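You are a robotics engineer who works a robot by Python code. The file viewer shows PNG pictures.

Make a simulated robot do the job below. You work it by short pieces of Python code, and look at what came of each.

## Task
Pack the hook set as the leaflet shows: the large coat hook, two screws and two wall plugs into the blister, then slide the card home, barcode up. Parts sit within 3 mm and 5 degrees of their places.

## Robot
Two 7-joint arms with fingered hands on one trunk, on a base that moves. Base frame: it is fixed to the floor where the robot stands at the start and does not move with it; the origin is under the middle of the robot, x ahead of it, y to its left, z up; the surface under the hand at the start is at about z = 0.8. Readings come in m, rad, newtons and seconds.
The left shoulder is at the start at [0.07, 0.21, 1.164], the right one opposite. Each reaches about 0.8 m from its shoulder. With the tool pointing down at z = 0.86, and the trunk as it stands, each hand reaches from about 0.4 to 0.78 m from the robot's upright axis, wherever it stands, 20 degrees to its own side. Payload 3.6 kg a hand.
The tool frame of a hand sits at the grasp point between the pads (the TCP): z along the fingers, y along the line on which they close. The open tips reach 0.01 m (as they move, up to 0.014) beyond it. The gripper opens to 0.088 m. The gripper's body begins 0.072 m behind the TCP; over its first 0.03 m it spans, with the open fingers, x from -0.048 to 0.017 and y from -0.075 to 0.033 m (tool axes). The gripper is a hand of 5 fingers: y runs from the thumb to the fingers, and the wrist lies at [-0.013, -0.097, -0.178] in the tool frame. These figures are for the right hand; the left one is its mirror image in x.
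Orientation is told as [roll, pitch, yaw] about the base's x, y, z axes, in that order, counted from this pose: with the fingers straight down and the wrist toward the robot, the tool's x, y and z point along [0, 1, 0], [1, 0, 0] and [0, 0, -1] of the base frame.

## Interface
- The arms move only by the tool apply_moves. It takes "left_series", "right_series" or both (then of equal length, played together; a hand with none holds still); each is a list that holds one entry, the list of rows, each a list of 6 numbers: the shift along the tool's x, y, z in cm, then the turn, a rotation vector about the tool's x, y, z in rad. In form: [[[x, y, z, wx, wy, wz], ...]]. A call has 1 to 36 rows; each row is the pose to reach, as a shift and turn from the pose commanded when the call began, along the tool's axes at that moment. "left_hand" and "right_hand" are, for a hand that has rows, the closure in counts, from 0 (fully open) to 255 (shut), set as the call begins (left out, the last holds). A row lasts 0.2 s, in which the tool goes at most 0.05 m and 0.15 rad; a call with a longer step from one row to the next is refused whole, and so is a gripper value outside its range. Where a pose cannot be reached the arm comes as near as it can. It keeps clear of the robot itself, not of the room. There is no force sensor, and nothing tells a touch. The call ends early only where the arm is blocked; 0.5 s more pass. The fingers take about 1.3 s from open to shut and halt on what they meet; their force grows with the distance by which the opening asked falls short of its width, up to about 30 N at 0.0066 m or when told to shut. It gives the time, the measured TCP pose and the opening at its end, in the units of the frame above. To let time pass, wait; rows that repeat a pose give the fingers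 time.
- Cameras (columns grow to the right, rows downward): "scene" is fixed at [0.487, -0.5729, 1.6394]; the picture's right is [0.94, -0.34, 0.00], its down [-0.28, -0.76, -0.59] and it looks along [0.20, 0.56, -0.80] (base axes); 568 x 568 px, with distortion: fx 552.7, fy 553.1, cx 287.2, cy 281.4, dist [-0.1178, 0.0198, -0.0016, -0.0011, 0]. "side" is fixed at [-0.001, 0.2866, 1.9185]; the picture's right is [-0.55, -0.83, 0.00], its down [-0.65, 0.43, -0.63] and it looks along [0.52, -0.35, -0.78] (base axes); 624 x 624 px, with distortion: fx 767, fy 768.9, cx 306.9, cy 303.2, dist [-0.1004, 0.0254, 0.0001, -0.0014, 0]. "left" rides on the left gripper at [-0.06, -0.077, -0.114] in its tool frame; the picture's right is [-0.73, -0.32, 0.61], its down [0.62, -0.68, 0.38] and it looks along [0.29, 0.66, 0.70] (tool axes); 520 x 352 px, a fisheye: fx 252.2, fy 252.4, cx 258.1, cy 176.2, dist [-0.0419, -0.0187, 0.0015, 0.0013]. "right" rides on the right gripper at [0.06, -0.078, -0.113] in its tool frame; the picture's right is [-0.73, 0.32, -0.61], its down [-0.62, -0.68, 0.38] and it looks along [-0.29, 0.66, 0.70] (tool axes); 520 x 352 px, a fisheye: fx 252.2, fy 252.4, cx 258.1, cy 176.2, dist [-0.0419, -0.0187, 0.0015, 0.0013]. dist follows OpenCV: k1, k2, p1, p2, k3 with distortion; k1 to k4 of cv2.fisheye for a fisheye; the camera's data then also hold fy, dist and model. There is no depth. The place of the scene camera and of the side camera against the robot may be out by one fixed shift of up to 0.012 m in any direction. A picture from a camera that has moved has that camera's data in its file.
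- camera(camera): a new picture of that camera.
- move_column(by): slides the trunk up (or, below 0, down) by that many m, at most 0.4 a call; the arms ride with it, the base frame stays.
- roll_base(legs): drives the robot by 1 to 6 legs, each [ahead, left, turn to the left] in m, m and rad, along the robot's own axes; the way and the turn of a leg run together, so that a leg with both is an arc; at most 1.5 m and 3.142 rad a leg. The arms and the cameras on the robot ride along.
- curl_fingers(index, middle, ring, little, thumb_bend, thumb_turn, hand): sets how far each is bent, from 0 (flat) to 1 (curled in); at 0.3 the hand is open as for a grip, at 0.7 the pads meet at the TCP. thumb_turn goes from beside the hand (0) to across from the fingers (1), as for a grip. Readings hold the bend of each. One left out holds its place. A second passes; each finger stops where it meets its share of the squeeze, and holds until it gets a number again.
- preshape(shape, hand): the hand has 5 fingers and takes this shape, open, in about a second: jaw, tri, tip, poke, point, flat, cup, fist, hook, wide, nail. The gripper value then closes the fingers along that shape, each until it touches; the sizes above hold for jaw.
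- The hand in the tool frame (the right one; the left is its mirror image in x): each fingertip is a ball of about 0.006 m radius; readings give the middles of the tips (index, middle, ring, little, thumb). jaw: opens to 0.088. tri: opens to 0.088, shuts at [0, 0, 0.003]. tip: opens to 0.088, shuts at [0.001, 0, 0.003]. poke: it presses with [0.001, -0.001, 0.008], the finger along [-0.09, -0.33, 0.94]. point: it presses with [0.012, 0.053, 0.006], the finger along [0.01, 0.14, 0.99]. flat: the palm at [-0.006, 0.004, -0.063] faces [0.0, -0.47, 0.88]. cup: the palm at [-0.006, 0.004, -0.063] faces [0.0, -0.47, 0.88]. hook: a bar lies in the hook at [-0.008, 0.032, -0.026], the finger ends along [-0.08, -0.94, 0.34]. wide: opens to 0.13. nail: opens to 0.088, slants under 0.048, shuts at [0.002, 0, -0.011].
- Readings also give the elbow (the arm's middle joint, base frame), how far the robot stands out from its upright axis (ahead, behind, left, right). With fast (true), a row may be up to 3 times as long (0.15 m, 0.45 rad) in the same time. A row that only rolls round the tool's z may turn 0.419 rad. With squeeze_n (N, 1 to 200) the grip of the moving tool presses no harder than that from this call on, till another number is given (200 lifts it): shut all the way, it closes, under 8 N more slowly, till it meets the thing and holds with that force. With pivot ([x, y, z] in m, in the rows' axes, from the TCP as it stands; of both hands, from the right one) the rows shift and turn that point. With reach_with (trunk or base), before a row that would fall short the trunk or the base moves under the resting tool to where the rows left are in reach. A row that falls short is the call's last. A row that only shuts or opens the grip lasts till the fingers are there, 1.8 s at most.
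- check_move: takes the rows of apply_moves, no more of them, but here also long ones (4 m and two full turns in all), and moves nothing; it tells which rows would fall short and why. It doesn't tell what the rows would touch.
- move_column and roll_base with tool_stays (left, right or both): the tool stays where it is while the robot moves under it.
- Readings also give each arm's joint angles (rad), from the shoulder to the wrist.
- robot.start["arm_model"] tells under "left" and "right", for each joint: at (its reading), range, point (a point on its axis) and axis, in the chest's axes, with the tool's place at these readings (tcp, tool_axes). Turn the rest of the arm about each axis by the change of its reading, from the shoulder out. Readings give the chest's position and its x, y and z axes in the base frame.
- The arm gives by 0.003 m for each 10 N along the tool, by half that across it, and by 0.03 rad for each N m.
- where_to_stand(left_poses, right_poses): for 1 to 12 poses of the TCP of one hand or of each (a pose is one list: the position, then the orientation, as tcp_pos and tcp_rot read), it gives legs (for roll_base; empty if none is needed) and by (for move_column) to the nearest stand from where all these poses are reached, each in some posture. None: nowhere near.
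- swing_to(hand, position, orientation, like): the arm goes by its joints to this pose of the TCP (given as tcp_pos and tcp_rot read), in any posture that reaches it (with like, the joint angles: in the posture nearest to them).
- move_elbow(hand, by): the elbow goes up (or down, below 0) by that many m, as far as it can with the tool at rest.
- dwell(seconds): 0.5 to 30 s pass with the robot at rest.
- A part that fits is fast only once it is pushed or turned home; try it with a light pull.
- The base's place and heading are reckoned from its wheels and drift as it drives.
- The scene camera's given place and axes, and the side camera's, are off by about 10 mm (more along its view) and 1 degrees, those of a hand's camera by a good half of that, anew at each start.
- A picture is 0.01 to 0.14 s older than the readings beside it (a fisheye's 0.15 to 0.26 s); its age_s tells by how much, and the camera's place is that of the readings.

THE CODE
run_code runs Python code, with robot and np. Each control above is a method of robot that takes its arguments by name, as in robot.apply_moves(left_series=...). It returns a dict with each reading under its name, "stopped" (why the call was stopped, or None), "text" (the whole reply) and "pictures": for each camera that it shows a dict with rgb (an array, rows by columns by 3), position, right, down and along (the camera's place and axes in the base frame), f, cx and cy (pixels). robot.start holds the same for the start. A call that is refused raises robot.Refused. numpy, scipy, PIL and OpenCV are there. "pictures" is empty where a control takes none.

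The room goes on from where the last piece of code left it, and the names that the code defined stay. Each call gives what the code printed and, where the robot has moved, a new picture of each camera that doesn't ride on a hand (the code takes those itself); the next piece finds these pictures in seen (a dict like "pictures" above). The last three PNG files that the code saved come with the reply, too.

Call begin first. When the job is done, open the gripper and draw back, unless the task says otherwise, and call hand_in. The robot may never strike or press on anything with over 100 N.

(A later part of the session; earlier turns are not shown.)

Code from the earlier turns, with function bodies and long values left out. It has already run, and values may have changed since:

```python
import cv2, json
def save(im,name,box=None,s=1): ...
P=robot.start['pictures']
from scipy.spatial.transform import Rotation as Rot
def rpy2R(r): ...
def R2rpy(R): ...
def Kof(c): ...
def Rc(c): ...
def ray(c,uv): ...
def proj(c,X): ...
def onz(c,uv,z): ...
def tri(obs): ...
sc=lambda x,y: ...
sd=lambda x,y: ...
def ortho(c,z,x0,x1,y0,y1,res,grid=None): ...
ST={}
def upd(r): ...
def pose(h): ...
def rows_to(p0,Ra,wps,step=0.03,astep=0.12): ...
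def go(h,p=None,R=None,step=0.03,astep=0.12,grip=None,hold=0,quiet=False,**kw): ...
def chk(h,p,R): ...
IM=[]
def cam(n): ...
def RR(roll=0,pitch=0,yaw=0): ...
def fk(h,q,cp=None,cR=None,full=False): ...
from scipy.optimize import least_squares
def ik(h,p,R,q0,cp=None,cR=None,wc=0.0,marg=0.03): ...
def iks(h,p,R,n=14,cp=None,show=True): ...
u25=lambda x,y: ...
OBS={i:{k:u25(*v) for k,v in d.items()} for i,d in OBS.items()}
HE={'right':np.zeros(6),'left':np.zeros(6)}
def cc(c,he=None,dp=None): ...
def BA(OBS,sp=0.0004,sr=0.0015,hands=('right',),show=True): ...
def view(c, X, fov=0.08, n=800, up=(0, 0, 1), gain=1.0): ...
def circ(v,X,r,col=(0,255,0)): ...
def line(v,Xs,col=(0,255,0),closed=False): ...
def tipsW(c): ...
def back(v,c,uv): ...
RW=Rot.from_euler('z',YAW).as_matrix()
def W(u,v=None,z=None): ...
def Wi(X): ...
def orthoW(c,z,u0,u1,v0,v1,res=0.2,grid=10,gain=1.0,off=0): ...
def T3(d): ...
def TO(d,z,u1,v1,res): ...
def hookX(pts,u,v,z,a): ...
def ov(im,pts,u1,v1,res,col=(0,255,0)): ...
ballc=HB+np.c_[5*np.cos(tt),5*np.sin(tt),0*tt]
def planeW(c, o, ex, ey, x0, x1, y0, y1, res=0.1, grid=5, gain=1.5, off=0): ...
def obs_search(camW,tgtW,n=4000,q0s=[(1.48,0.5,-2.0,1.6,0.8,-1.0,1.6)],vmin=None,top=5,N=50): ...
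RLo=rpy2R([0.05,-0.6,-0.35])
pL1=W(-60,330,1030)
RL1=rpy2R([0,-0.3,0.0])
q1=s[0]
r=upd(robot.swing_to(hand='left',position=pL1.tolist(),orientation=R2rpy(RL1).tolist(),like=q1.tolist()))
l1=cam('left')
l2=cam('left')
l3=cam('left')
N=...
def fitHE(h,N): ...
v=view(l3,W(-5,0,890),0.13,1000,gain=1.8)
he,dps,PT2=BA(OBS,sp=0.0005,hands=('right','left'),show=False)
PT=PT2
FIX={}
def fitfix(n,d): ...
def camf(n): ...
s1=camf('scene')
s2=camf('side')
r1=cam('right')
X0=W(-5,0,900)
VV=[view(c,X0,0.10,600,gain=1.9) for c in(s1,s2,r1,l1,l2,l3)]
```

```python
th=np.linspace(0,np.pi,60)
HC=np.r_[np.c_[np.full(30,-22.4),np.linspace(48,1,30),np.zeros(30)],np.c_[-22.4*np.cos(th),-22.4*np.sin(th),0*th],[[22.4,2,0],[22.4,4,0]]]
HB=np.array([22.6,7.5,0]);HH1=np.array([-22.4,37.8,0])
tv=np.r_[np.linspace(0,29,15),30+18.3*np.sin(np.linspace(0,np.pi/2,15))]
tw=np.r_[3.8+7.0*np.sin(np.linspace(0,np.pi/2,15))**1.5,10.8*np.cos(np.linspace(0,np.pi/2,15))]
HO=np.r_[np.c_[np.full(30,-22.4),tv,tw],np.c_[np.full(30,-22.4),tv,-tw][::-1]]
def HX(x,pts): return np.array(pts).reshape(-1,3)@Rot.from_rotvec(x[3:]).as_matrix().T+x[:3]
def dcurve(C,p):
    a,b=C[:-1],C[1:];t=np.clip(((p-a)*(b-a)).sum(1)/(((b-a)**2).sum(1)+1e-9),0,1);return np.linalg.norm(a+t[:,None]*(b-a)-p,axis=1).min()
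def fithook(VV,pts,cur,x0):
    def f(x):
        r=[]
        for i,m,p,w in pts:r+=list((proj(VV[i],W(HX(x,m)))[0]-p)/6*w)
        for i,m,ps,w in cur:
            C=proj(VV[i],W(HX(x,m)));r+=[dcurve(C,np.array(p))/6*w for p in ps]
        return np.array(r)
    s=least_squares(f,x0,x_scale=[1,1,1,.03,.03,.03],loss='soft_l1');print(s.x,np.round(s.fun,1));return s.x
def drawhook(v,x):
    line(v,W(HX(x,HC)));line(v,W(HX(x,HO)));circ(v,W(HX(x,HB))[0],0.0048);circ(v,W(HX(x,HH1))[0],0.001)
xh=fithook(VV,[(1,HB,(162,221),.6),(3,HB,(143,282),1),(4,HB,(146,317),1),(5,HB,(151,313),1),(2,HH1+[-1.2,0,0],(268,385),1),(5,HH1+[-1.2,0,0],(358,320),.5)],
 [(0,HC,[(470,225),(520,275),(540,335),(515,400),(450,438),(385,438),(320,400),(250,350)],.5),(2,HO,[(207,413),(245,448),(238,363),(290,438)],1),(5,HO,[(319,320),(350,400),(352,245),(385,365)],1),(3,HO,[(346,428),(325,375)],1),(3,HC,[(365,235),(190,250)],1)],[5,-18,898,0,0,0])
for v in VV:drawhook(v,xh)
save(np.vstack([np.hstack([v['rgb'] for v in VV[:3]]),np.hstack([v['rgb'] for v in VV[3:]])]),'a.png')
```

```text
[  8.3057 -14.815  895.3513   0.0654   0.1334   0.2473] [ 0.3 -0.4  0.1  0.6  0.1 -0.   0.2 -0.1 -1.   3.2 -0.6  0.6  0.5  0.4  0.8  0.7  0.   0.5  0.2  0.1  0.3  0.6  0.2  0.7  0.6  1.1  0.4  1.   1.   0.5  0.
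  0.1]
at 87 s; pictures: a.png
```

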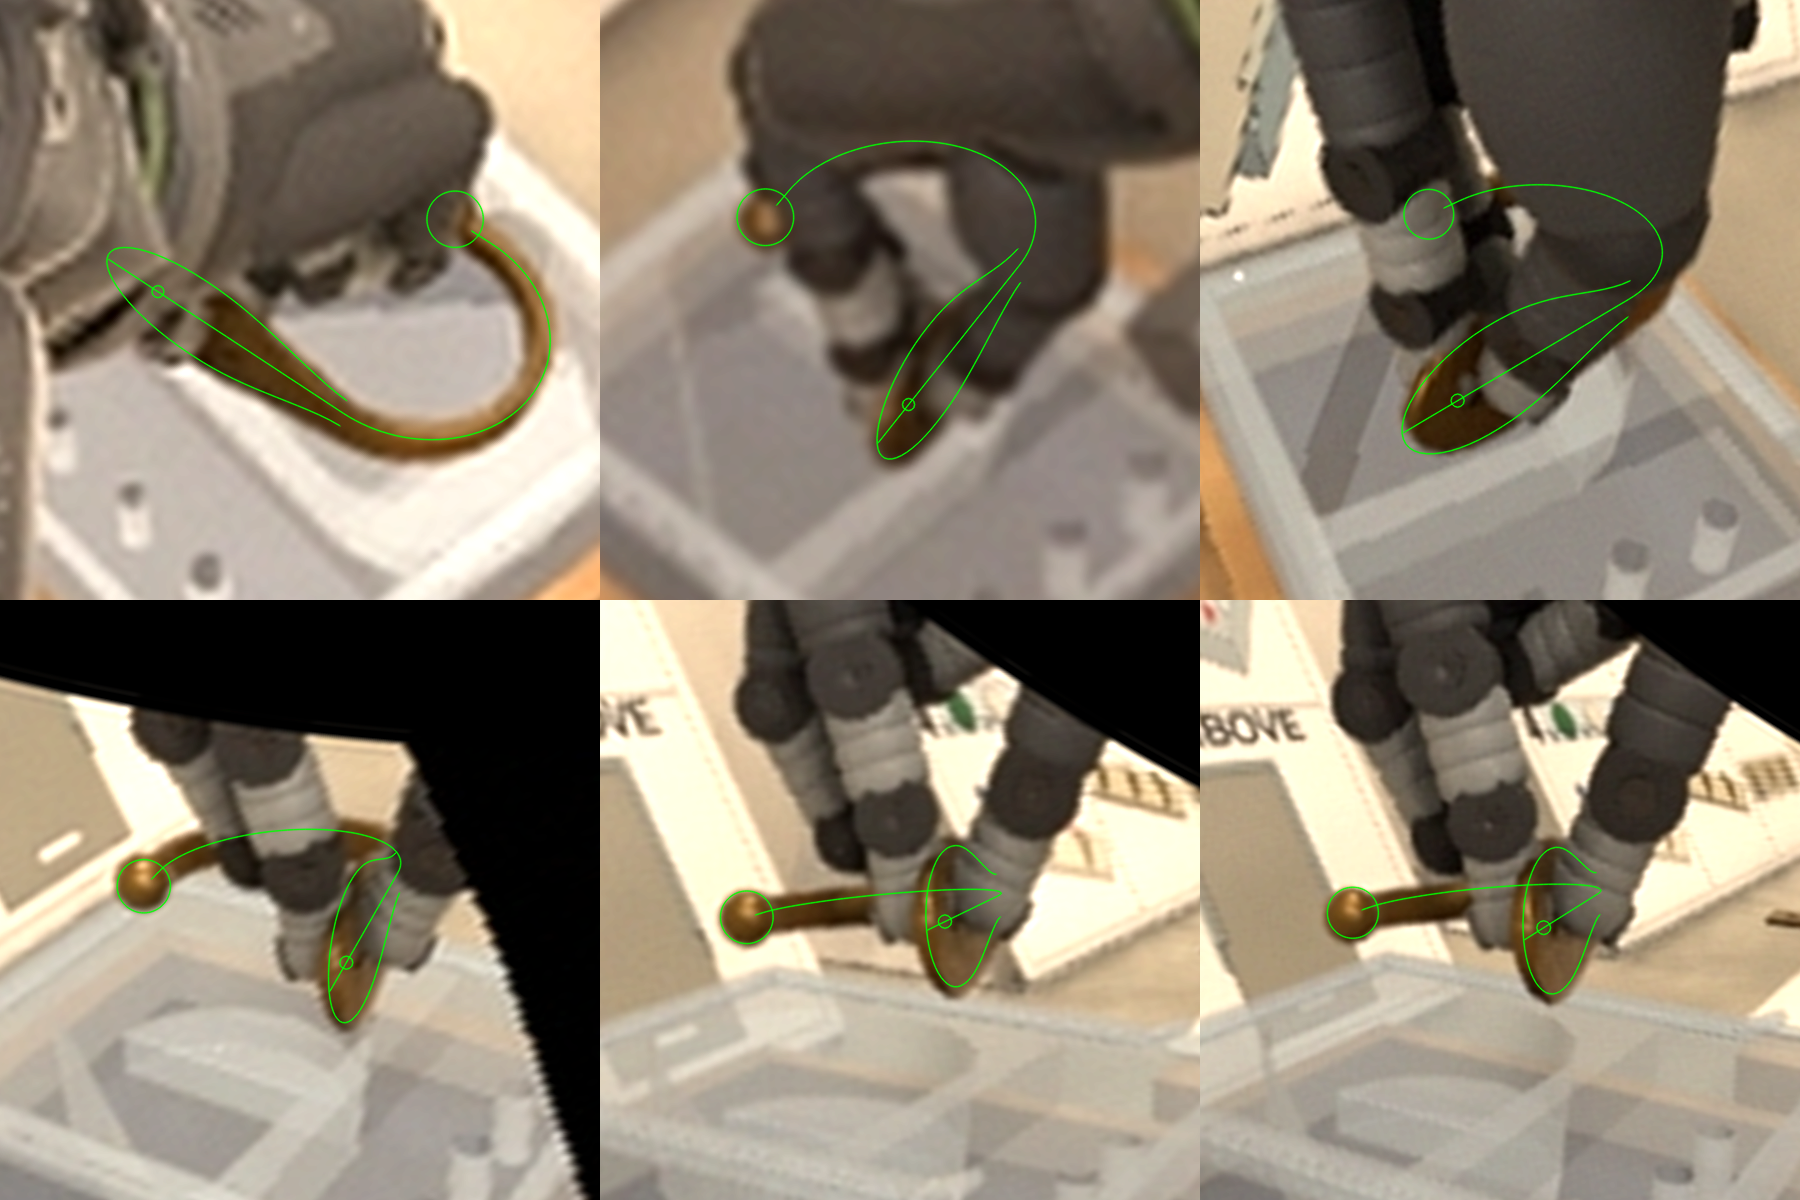

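```python
def rel(xh):
    p,R=pose('right');Rh=RW@Rot.from_rotvec(xh[3:]).as_matrix();return R.T@(W(xh[:3])-p),R.T@Rh
def tcp_for(x,rl):
    Rh=RW@Rot.from_rotvec(x[3:]).as_matrix();R=Rh@rl[1].T;return W(x[:3])-R@rl[0],R
def hook_now(rl):
    p,R=pose('right');return np.r_[Wi(p+R@rl[0]),Rot.from_matrix(RW.T@R@rl[1]).as_rotvec()]
xh[3]+=0.03
rl=rel(xh)
pt,Rt=tcp_for(np.array([16.8,-12.5,882,0.09,0.09,0]),rl);print(Wi(pt),R2rpy(Rt))
go('right',pt+[0,0,0.008],Rt,step=0.01,astep=0.06)
go('right',pt,Rt,step=0.005)
def look3(X,fov=0.1,gain=1.7,n=600):
    cs=[camf('scene'),cam('right'),cam('left')];return cs,[view(c,X,fov,n,gain=gain) for c in cs]
cs,VV=look3(W(10,-5,878));x=hook_now(rl);print(x)
raw=np.hstack([v['rgb'] for v in VV])
for v in VV:drawhook(v,x)
save(np.vstack([raw,np.hstack([v['rgb'] for v in VV])]),'a.png')
```

```text
[ -5.1843  18.9848 895.5363] [-0.0173 -0.0313  0.179 ]
right at [ 0.6866 -0.1505  0.9037] err mm [ 0.  -1.5  0.2] rot [-0.002 -0.002  0.004] gap 0.0 stop None
right at [ 0.6874 -0.1489  0.8949] err mm [ 0.8  0.1 -0.6] rot [ 0.002  0.002 -0.003] gap 0.0 stop None
[ 17.5488 -12.5959 881.2642   0.0925   0.091   -0.0029]
at 89 s; pictures: scene, side, a.png
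```

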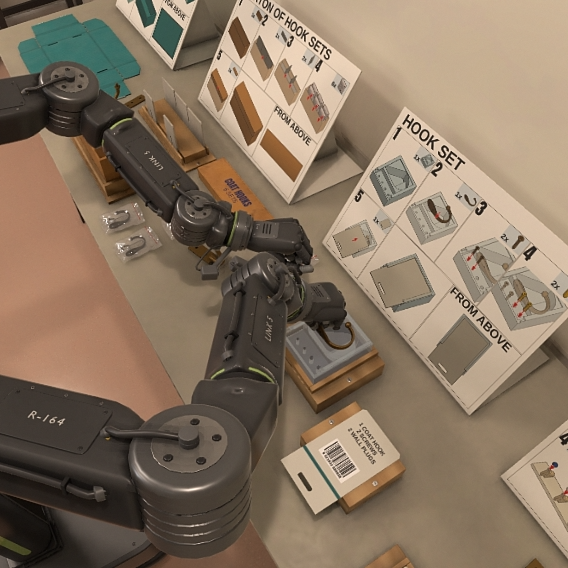

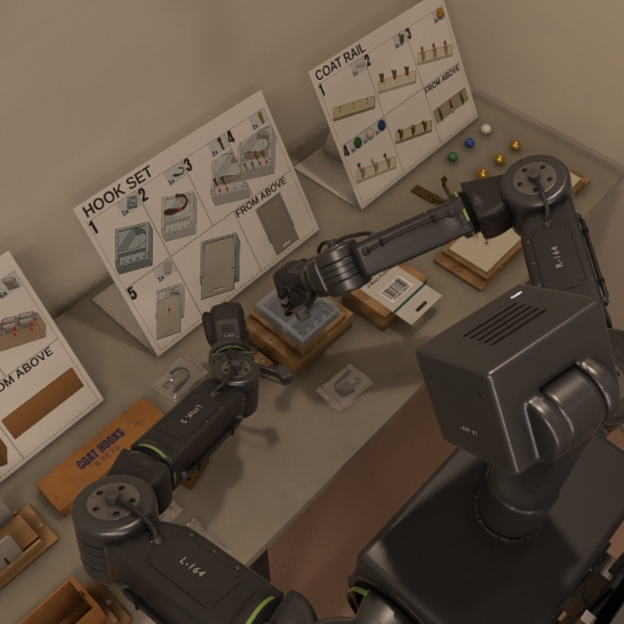

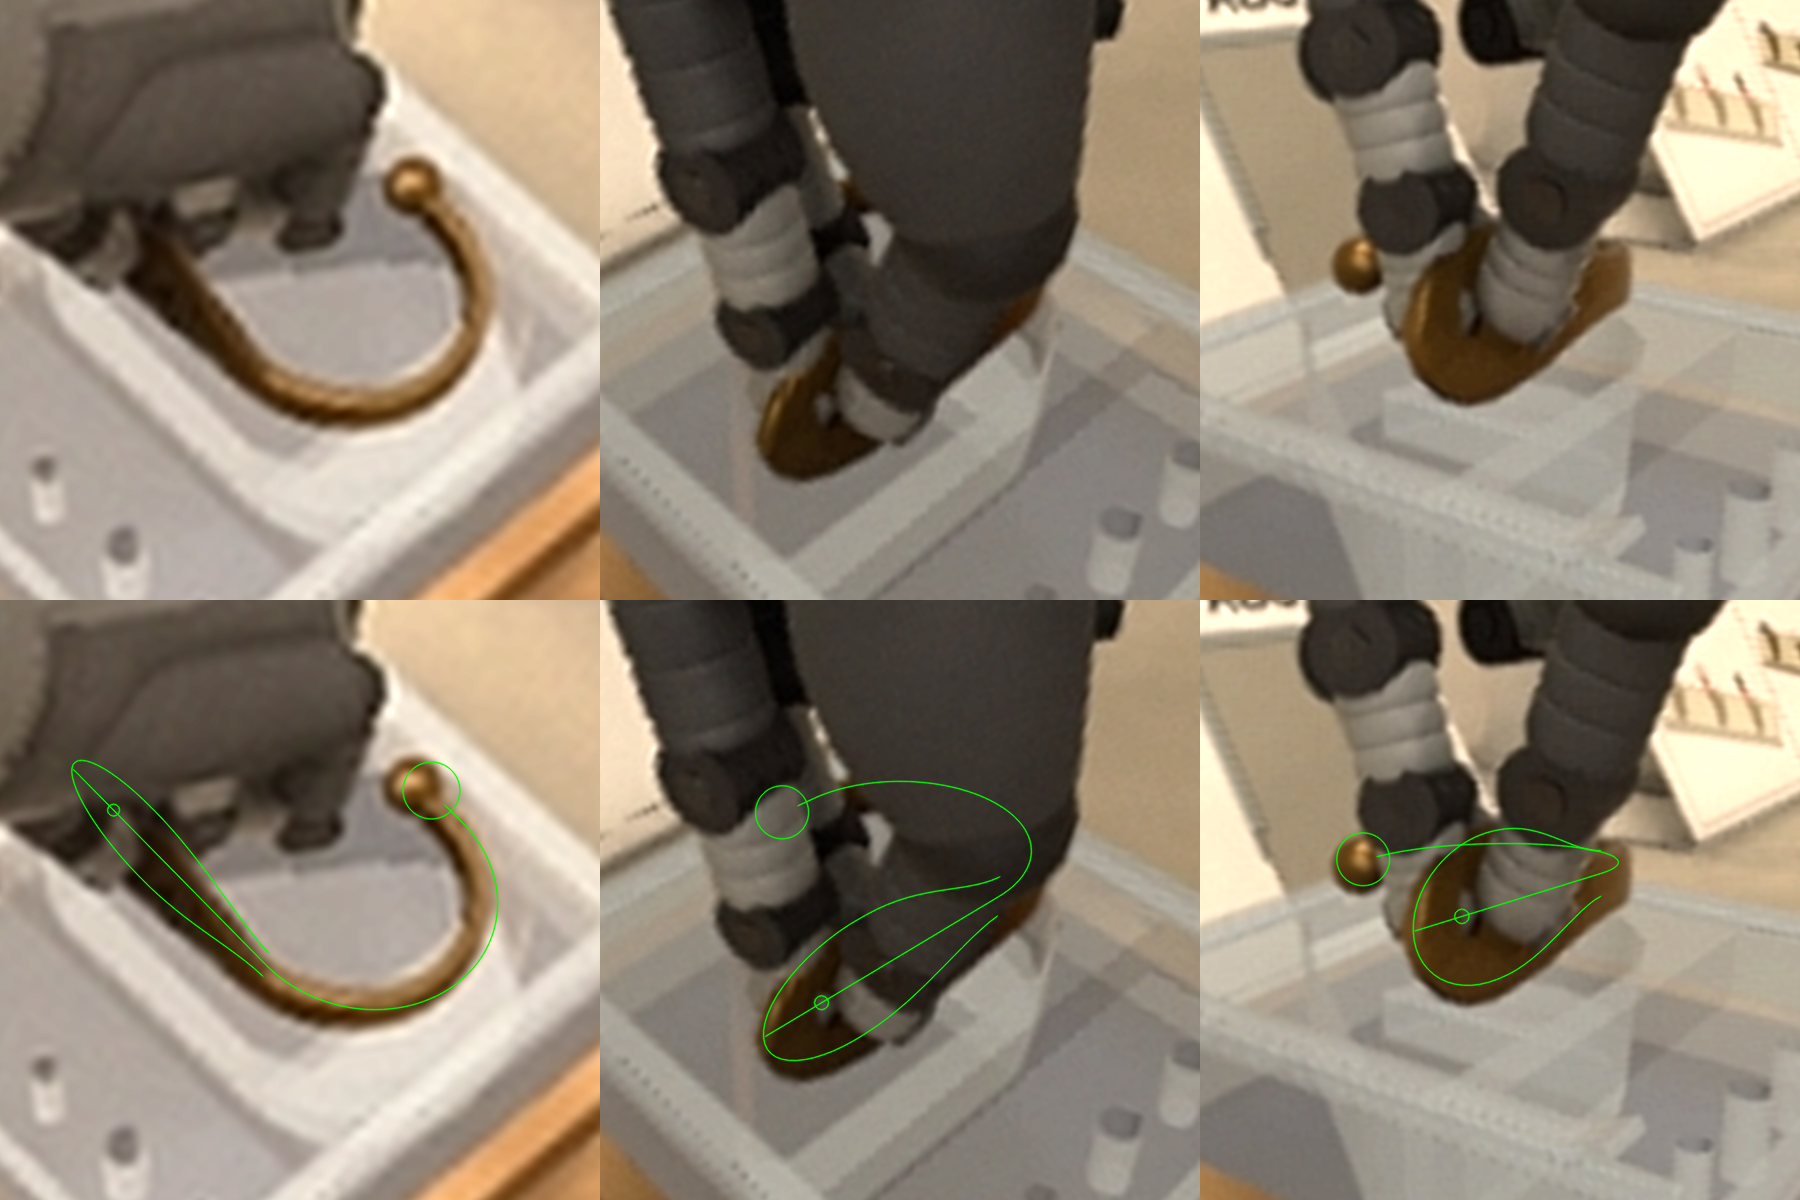

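```python
cs,VV=look3(W(10,-5,878))
xh=fithook(VV,[(0,HB,(412,184),1),(2,HB,(162,265),1)],
 [(0,HC,[(447,232),(478,295),(465,345),(420,392),(360,410),(295,398),(250,365)],.7),(1,HO,[(165,435),(200,476),(250,457),(215,355)],1),(1,HC,[(425,310),(250,190)],0.5),(2,HO,[(209,330),(225,378),(265,401),(310,385),(360,350),(262,245)],1)],x)
rl=rel(xh)
pt,Rt=tcp_for(np.array([16.8,-12.3,872,0.09,0.09,0]),rl);print(Wi(pt),R2rpy(Rt))
go('right',pt+[0,0,0.006],Rt,step=0.005)
go('right',pt,Rt,step=0.003)
cs,VV=look3(W(10,-5,870));x=hook_now(rl);print(x,Wi(tipsW(cs[1])[[0,1,4]]))
raw=np.hstack([v['rgb'] for v in VV])
for v in VV:drawhook(v,x)
save(np.vstack([raw,np.hstack([v['rgb'] for v in VV])]),'a.png')
```

```text
[ 15.4858  -9.7591 880.5767   0.1191   0.0742  -0.0085] [-0.1  0.5 -0.1 -0.   0.5  0.2  0.1  0.1  0.1  0.   0.4  0.9  0.1  0.1  1.1  1.1  0.7  0.2  0.1  0.9  0.2  0.7  1. ]
[ -3.0992  16.5752 885.8031] [-0.0444 -0.016   0.1872]
right at [ 0.6875 -0.1503  0.8923] err mm [-1.6  0.6  0.5] rot [ 0.003  0.006 -0.002] gap 0.0 stop None
right at [ 0.6889 -0.1507  0.8854] err mm [-0.2  0.2 -0.4] rot [-0.001 -0.002 -0.001] gap 0.0 stop None
[ 16.6132 -12.0957 871.6834   0.0884   0.088   -0.0012] [[ -0.4273  22.9125 881.0557]
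 [  1.6027   8.4889 883.1647]
 [ -9.4637  16.1801 882.7284]]
at 91 s; pictures: scene, side, a.png
```

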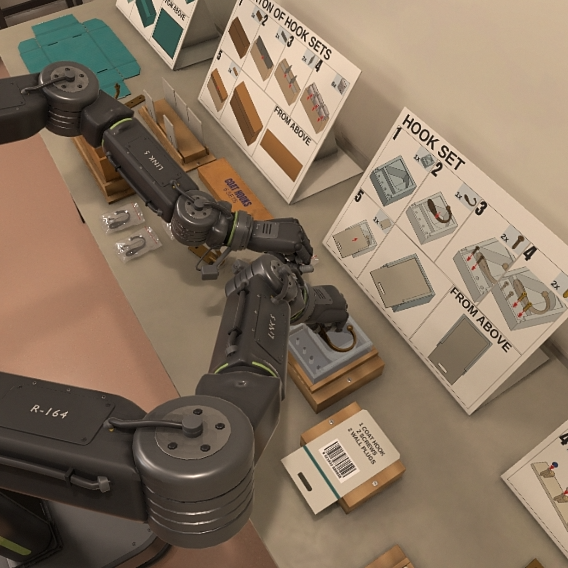

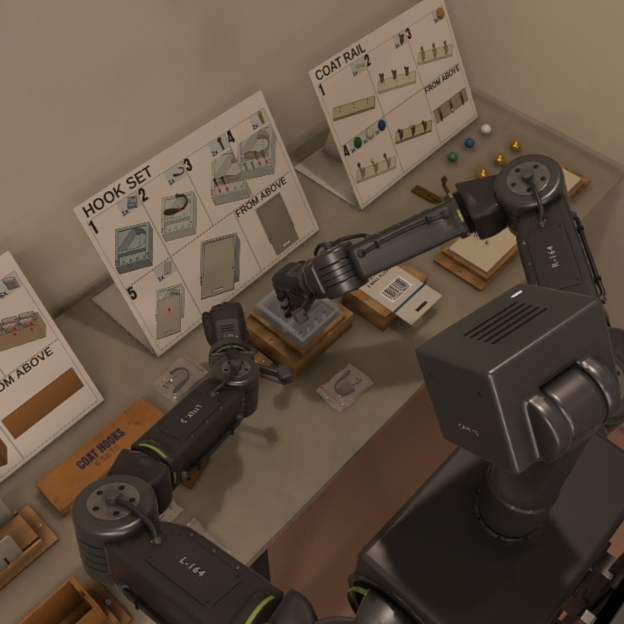

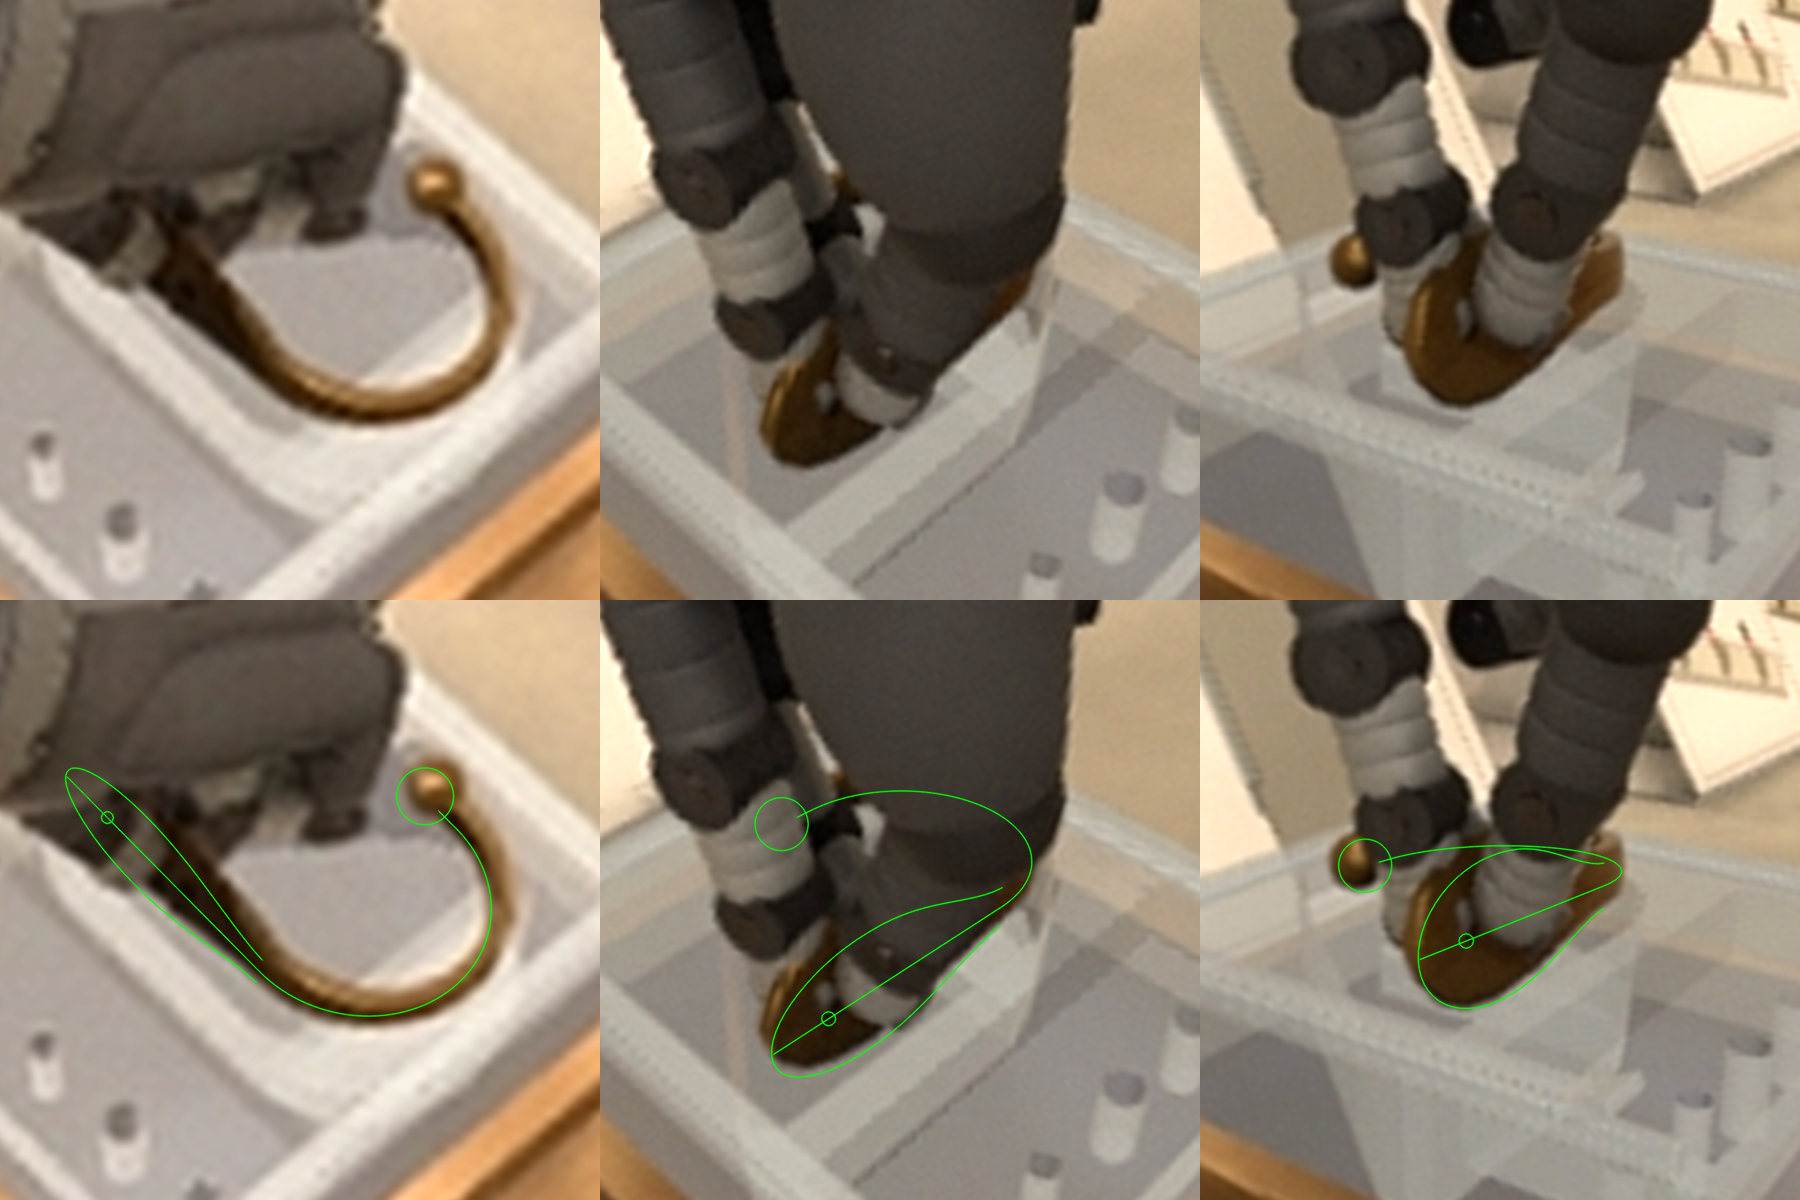

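```python
for c in IM:
    if c['name']=='right':
        print(c['id'],np.round(c['tR'].T@(c['position']-c['tp'])*1000,2),np.round(Rot.from_matrix(c['tR'].T@Rc(c)).as_rotvec(),4),'dp' in c)
ids=[c['id'] for c in IM if c['name']=='right'][-4:]
save(np.hstack([cv2.resize(np.asarray(IM[i]['rgb'])[170:270,220:320],None,fx=4.5,fy=4.5,interpolation=cv2.INTER_CUBIC) for i in ids]),'a.png')
```

```text
0 [  60.95  -77.06 -113.32] [-0.6873  0.7966  2.376 ] True
1 [  60.33  -79.07 -112.16] [-0.6896  0.7955  2.3761] True
2 [  60.1   -79.15 -110.5 ] [-0.6909  0.7956  2.373 ] True
3 [  59.94  -78.78 -112.92] [-0.6859  0.7927  2.3754] True
4 [  60.64  -78.12 -111.73] [-0.6866  0.7983  2.3746] True
5 [  59.16  -78.65 -111.57] [-0.6867  0.798   2.3765] True
6 [  60.24  -76.32 -112.27] [-0.6855  0.7986  2.3764] True
7 [  61.13  -76.89 -112.27] [-0.6892  0.7954  2.377 ] True
8 [  59.75  -76.95 -113.04] [-0.6879  0.7956  2.3767] True
9 [  62.07  -75.8  -113.01] [-0.6844  0.7988  2.3765] True
10 [  60.2   -78.14 -112.47] [-0.683   0.7963  2.3763] True
11 [  58.8   -76.71 -112.18] [-0.684   0.7949  2.378 ] True
12 [  62.46  -78.72 -112.96] [-0.6861  0.796   2.3761] True
13 [  59.95  -78.25 -112.29] [-0.6855  0.7962  2.3722] False
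14 [  59.95  -78.25 -112.29] [-0.6855  0.7962  2.3722] False
15 [  58.65  -76.37 -111.88] [-0.6866  0.7939  2.3765] False
16 [  60.5   -78.13 -112.79] [-0.6859  0.7952  2.3761] False
17 [  60.65  -78.04 -112.78] [-0.687   0.7948  2.3769] False
18 [  59.72  -79.19 -113.38] [-0.6844  0.7967  2.374 ] False
19 [  60.95  -78.77 -111.26] [-0.6892  0.7972  2.3747] False
25 [  58.33  -77.72 -111.68] [-0.6873  0.7973  2.3758] False
27 [  61.56  -79.3  -112.36] [-0.6901  0.7927  2.3759] False
30 [  61.56  -79.3  -112.36] [-0.6901  0.7927  2.3759] False
33 [  60.8   -76.81 -112.32] [-0.6847  0.7966  2.3767] False
at 91 s; pictures: a.png
```

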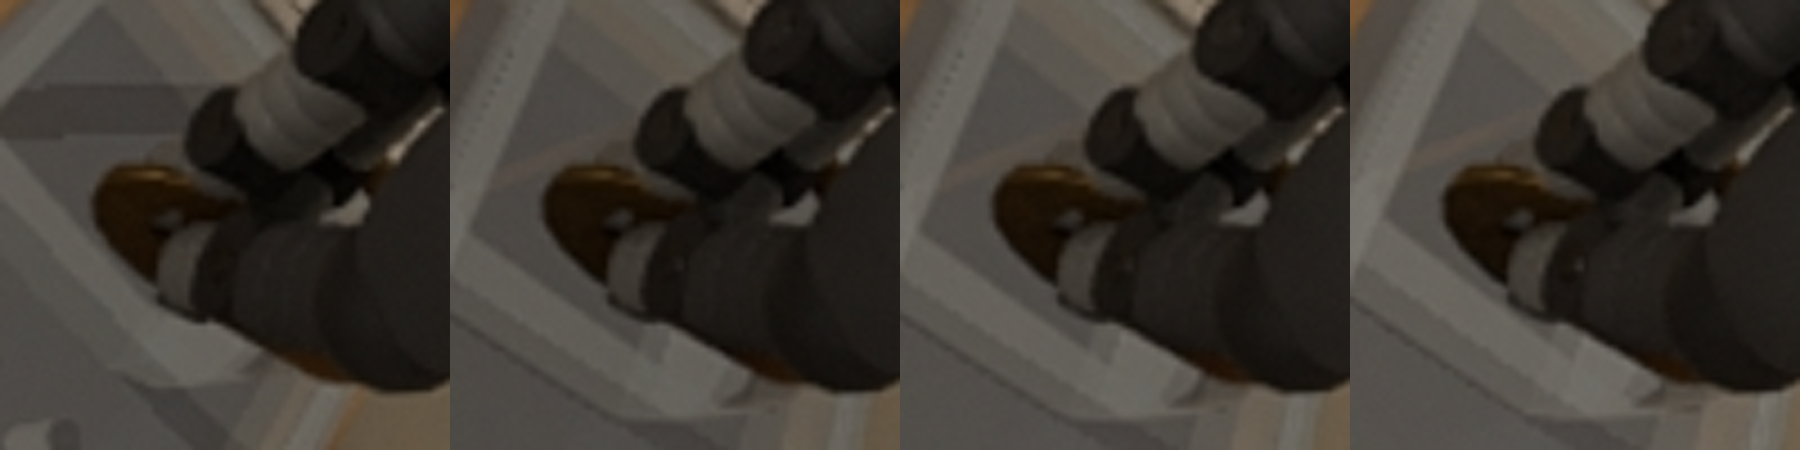

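```python
MT={}
ims=[c for c in IM if c['name']=='right' and c['id'] not in(14,30)]
MT['right']=(np.mean([c['tR'].T@(c['position']-c['tp']) for c in ims],0),Rot.from_matrix([c['tR'].T@Rc(c) for c in ims]).mean().as_matrix())
Mx=np.diag([-1.,1,1])
MT['left']=(Mx@MT['right'][0],Mx@MT['right'][1]@Mx)
print(MT['right'][0])
for c in IM:
    if c['name']=='left':print(np.round(c['tR'].T@(c['position']-c['tp'])*1000,1),np.round(Rot.from_matrix(MT['left'][1].T@c['tR'].T@Rc(c)).as_rotvec(),4))
def pose_from(c,h):
    R=Rc(c)@MT[h][1].T;return np.array(c['position'])-R@MT[h][0],R
for c in IM:
    if c['name'] in MT:c['tp'],c['tR']=pose_from(c,c['name'])
def pose(h):
    r=upd(robot.camera(camera=h));return pose_from(r['pictures'][h],h)
def cam(n):
    r=robot.camera(camera=n); upd(r); c=dict(r['pictures'][n]); c['name']=n
    c['position']=np.array(c['position'])
    if n in MT: c['tp'],c['tR']=pose_from(c,n); c['tips']=np.array(ST[n+'_fingertips'])
    c['id']=len(IM); IM.append(c); return c
c=IM[30];Rh=RW@Rot.from_rotvec(xh[3:]).as_matrix();rl=(c['tR'].T@(W(xh[:3])-c['tp']),c['tR'].T@Rh)
x=hook_now(rl);print(x)
pt,Rt=tcp_for(np.array([16.8,-12.3,866,0.09,0.09,0]),rl);print(Wi(pt),R2rpy(Rt))
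go('right',pt+[0,0,0.004],Rt,step=0.003)
go('right',pt,Rt,step=0.002)
cs,VV=look3(W(10,-5,866));x=hook_now(rl);print(x,Wi(tipsW(cs[1])[[0,1,4]]))
raw=np.hstack([v['rgb'] for v in VV])
for v in VV:drawhook(v,x)
save(np.vstack([raw,np.hstack([v['rgb'] for v in VV])]),'a.png')
```

```text
[ 0.0603 -0.0779 -0.1123]
[ -60.7  -76.9 -113.7] [ 0.0015 -0.0014 -0.0001]
[ -60.5  -76.2 -112.9] [-0.0014 -0.0007  0.0009]
[ -59.5  -77.5 -111.2] [ 0.0016  0.0001 -0.0007]
[ -59.3  -77.6 -111.2] [ 0.0017  0.0009 -0.0009]
[ -59.3  -77.6 -111.2] [ 0.0017  0.0009 -0.0009]
[ -59.4  -77.5 -111.3] [ 0.0017  0.0006 -0.001 ]
[ 19.392  -12.2662 871.4163   0.0928   0.0866   0.0006]
[ -4.7509  17.474  879.8345] [-0.0472 -0.0146  0.1858]
right at [ 0.688  -0.1519  0.8843] err mm [ 0.7 -1.5  0.5] rot [-0.005  0.    -0.001] gap 0.0 stop None
right at [ 0.6867 -0.1493  0.8808] err mm [-0.6  1.1  1. ] rot [-0.004  0.     0.   ] gap 0.0 stop None
[ 16.4177 -11.1364 867.0663   0.0859   0.091   -0.0002] [[ -2.2887  24.756  876.4117]
 [  0.3451  10.327  878.7945]
 [-11.1165  15.9415 878.5717]]
at 93 s; pictures: scene, side, a.png
```

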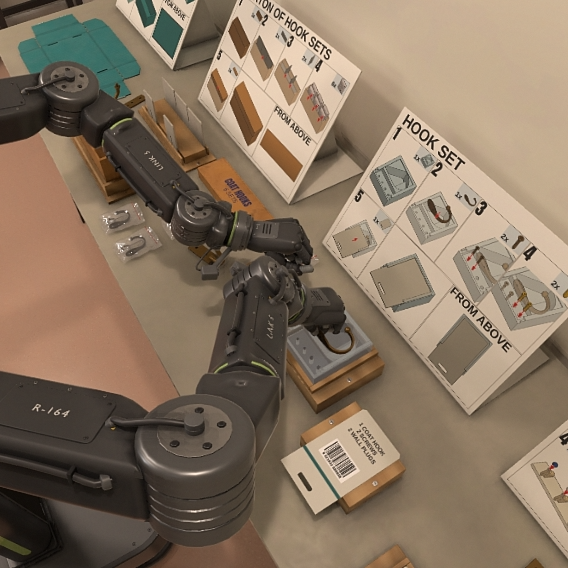

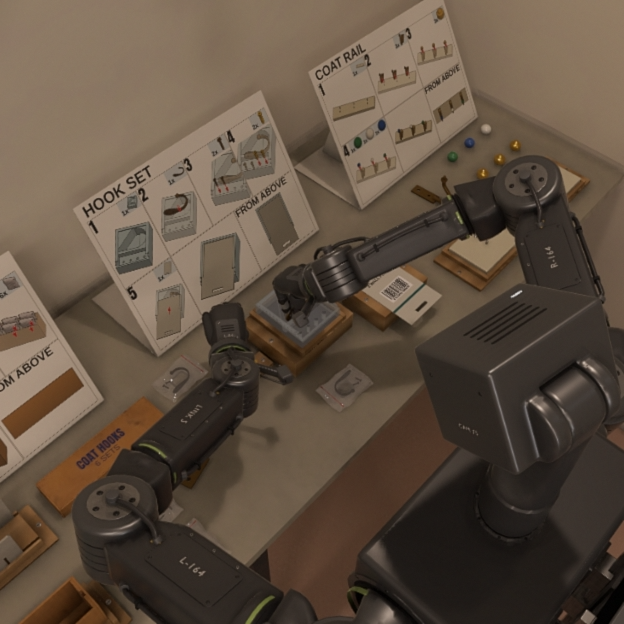

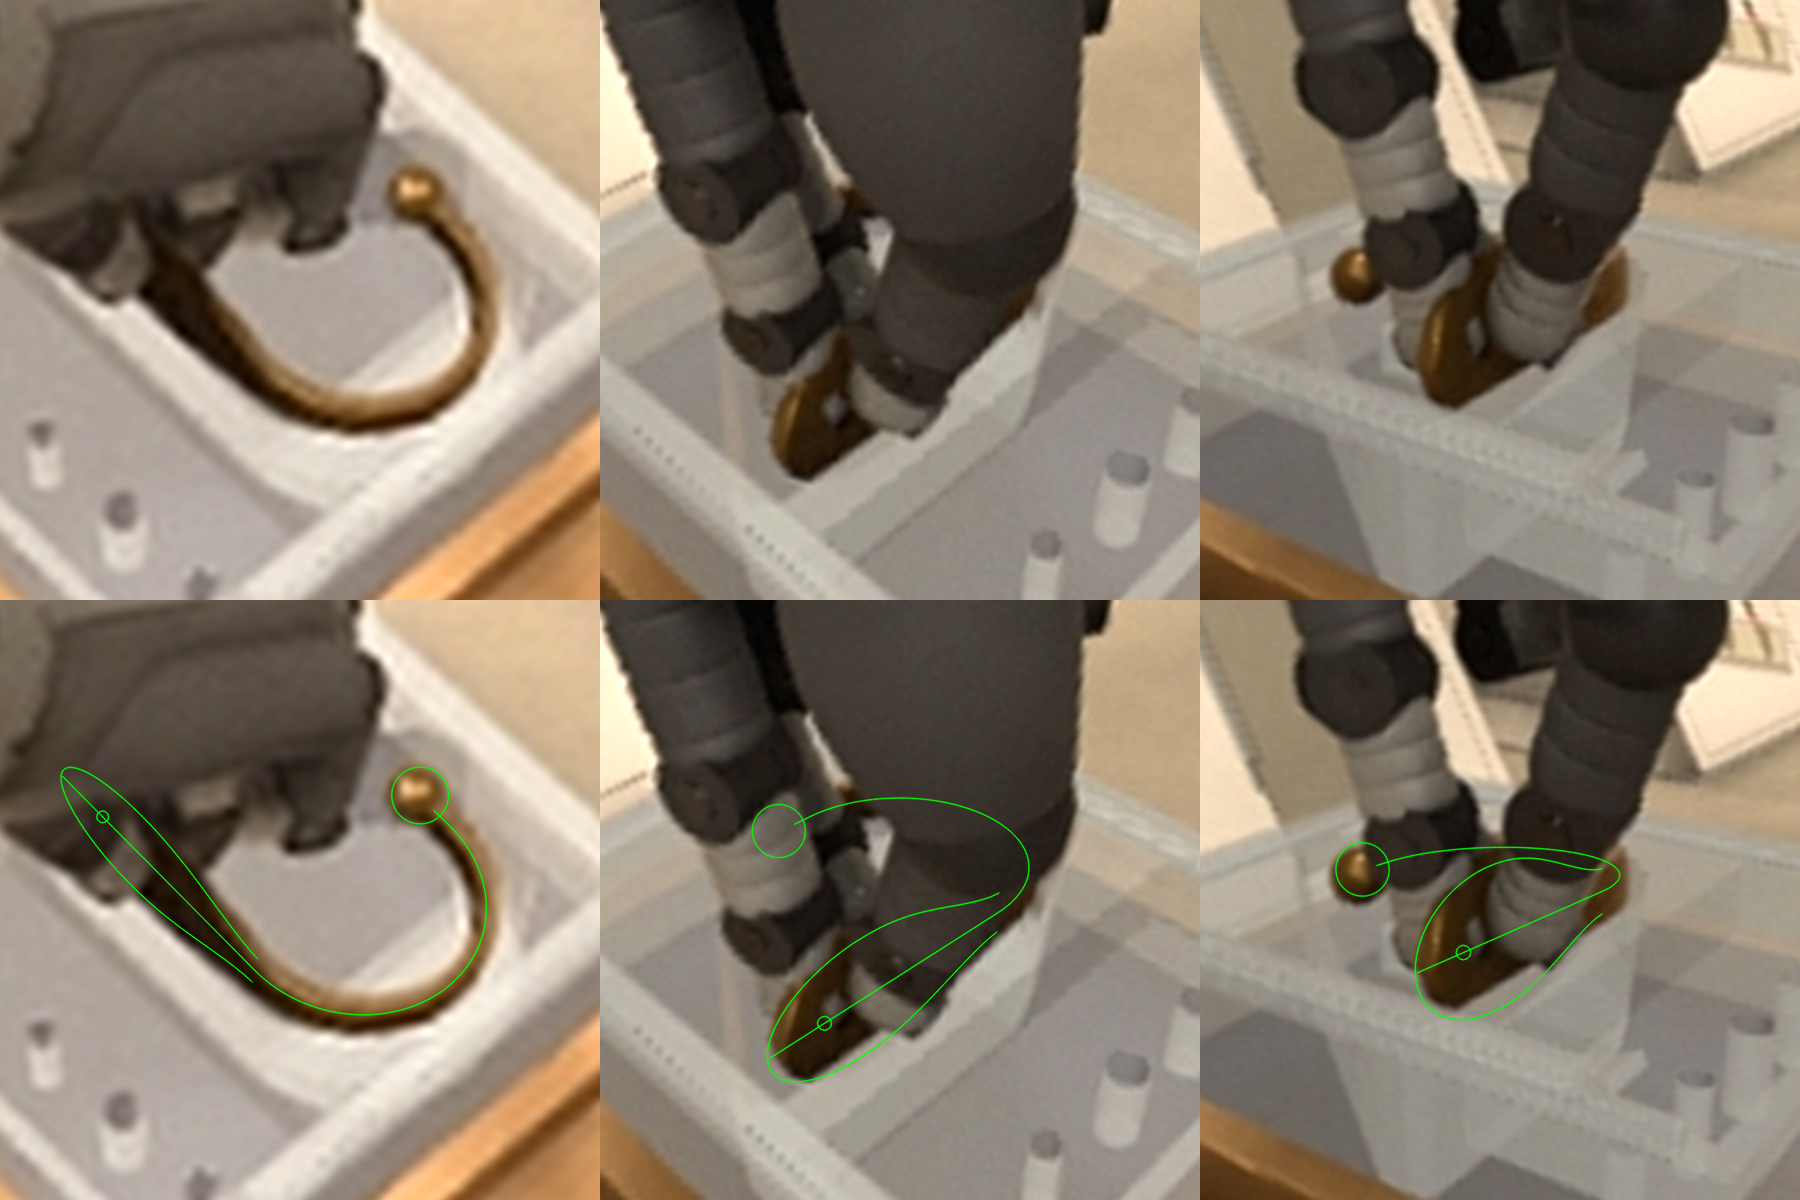

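```python
def nudge(h,du=0,dv=0,dz=0,step=0.002,**kw):
    p,R=pose(h);r=go(h,p+RW@np.array([du,dv,dz])/1000,R,step=step,quiet=True,**kw);p1,R1=pose(h);print(h,'moved',np.round(Wi(p1)-Wi(p),1),'to',np.round(Wi(p1),1),'rot',np.round(Rot.from_matrix(R1@R.T).as_rotvec(),3),ST[h+'_finger_gap']);return r
nudge('right',0.8,-0.8,-5)
cs,VV=look3(W(10,-5,862));x=hook_now(rl);print(x,Wi(tipsW(cs[1])[[0,1,4]]))
raw=np.hstack([v['rgb'] for v in VV])
for v in VV:drawhook(v,x)
save(np.vstack([raw,np.hstack([v['rgb'] for v in VV])]),'a.png')
```

```text
right moved [-1.   0.6 -1.9] to [ -6.1  19.3 878.9] rot [0.001 0.001 0.   ] 0.0
[ 15.4499 -10.55   865.1011   0.087    0.0916   0.0001] [[ -3.2617  25.3266 874.4969]
 [ -0.6224  10.8957 876.8621]
 [-12.0857  16.5071 876.6521]]
at 94 s; pictures: scene, side, a.png
```

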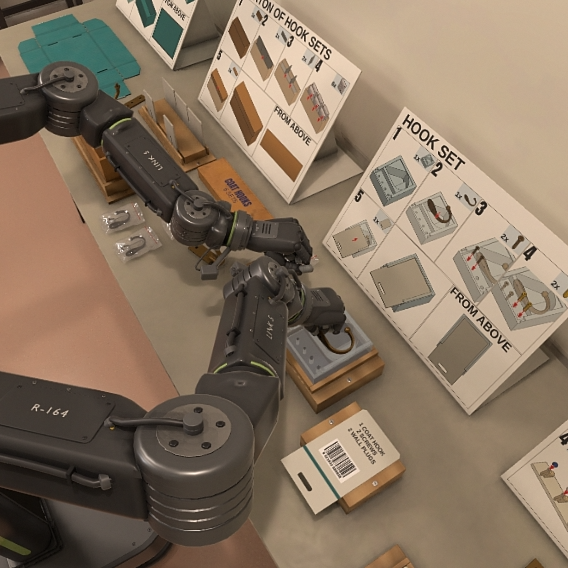

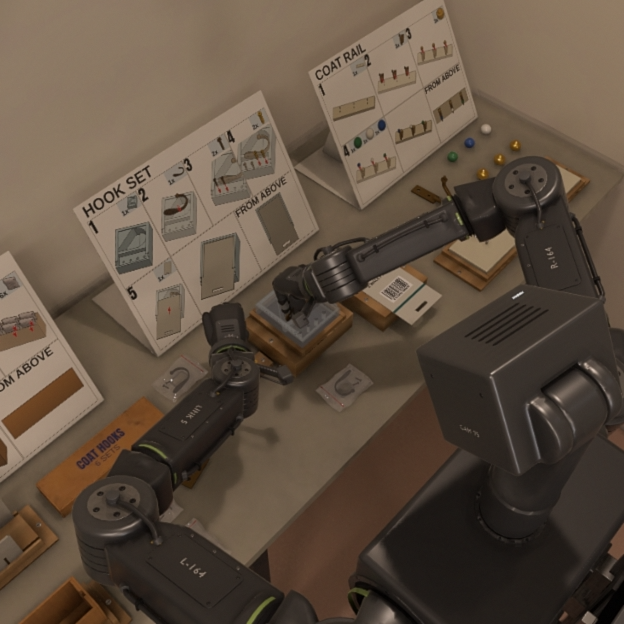

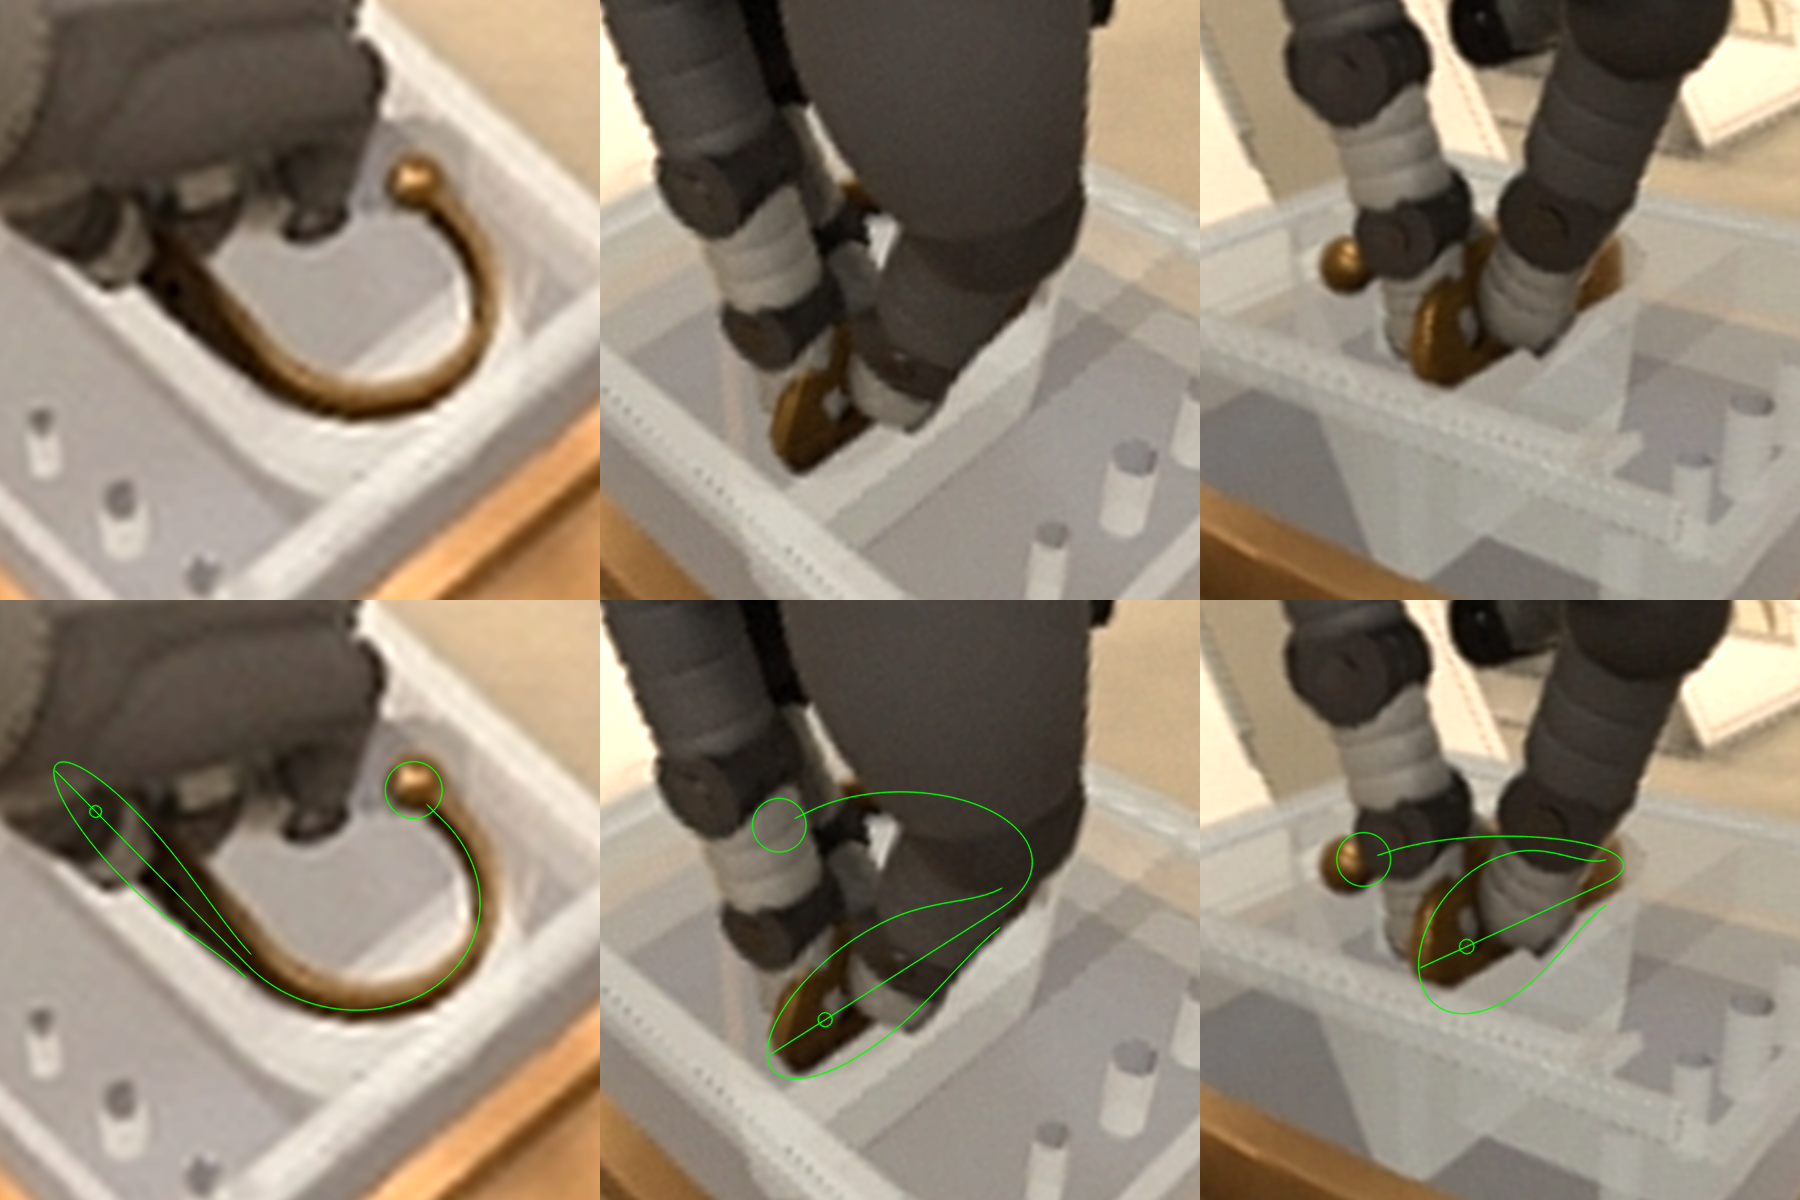

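```python
nudge('right',0,0,2)
go('right',grip=222,hold=5,quiet=True)
cs,V1=look3(W(10,-5,858))
nudge('right',0,0,35,step=0.008)
go('right',W(35,-60,915),RR(),grip=150)
c=cam('right')
save(np.hstack([v['rgb'] for v in V1]),'a.png')
im=orthoW(c,853,-60,65,-55,55,0.14,10,2.2,20)
for q in(HC,ballc):ov(im,hookX(q,17,-12.5,0,0),65,55,0.14)
save(im,'b.png')
```

```text
right moved [ 0.2 -0.   0.2] to [ -5.9  19.2 879.1] rot [-0.001  0.002 -0.   ] 0.0
right moved [ 0.9  1.2 34.1] to [ -5.4  19.4 912. ] rot [ 0.001 -0.     0.001] 0.0124
right at [ 0.7459 -0.2173  0.9152] err mm [ 2.2 -0.6  0.2] rot [0.003 0.002 0.004] gap 0.0329 stop None
at 99 s; pictures: scene, side, a.png, b.png
```

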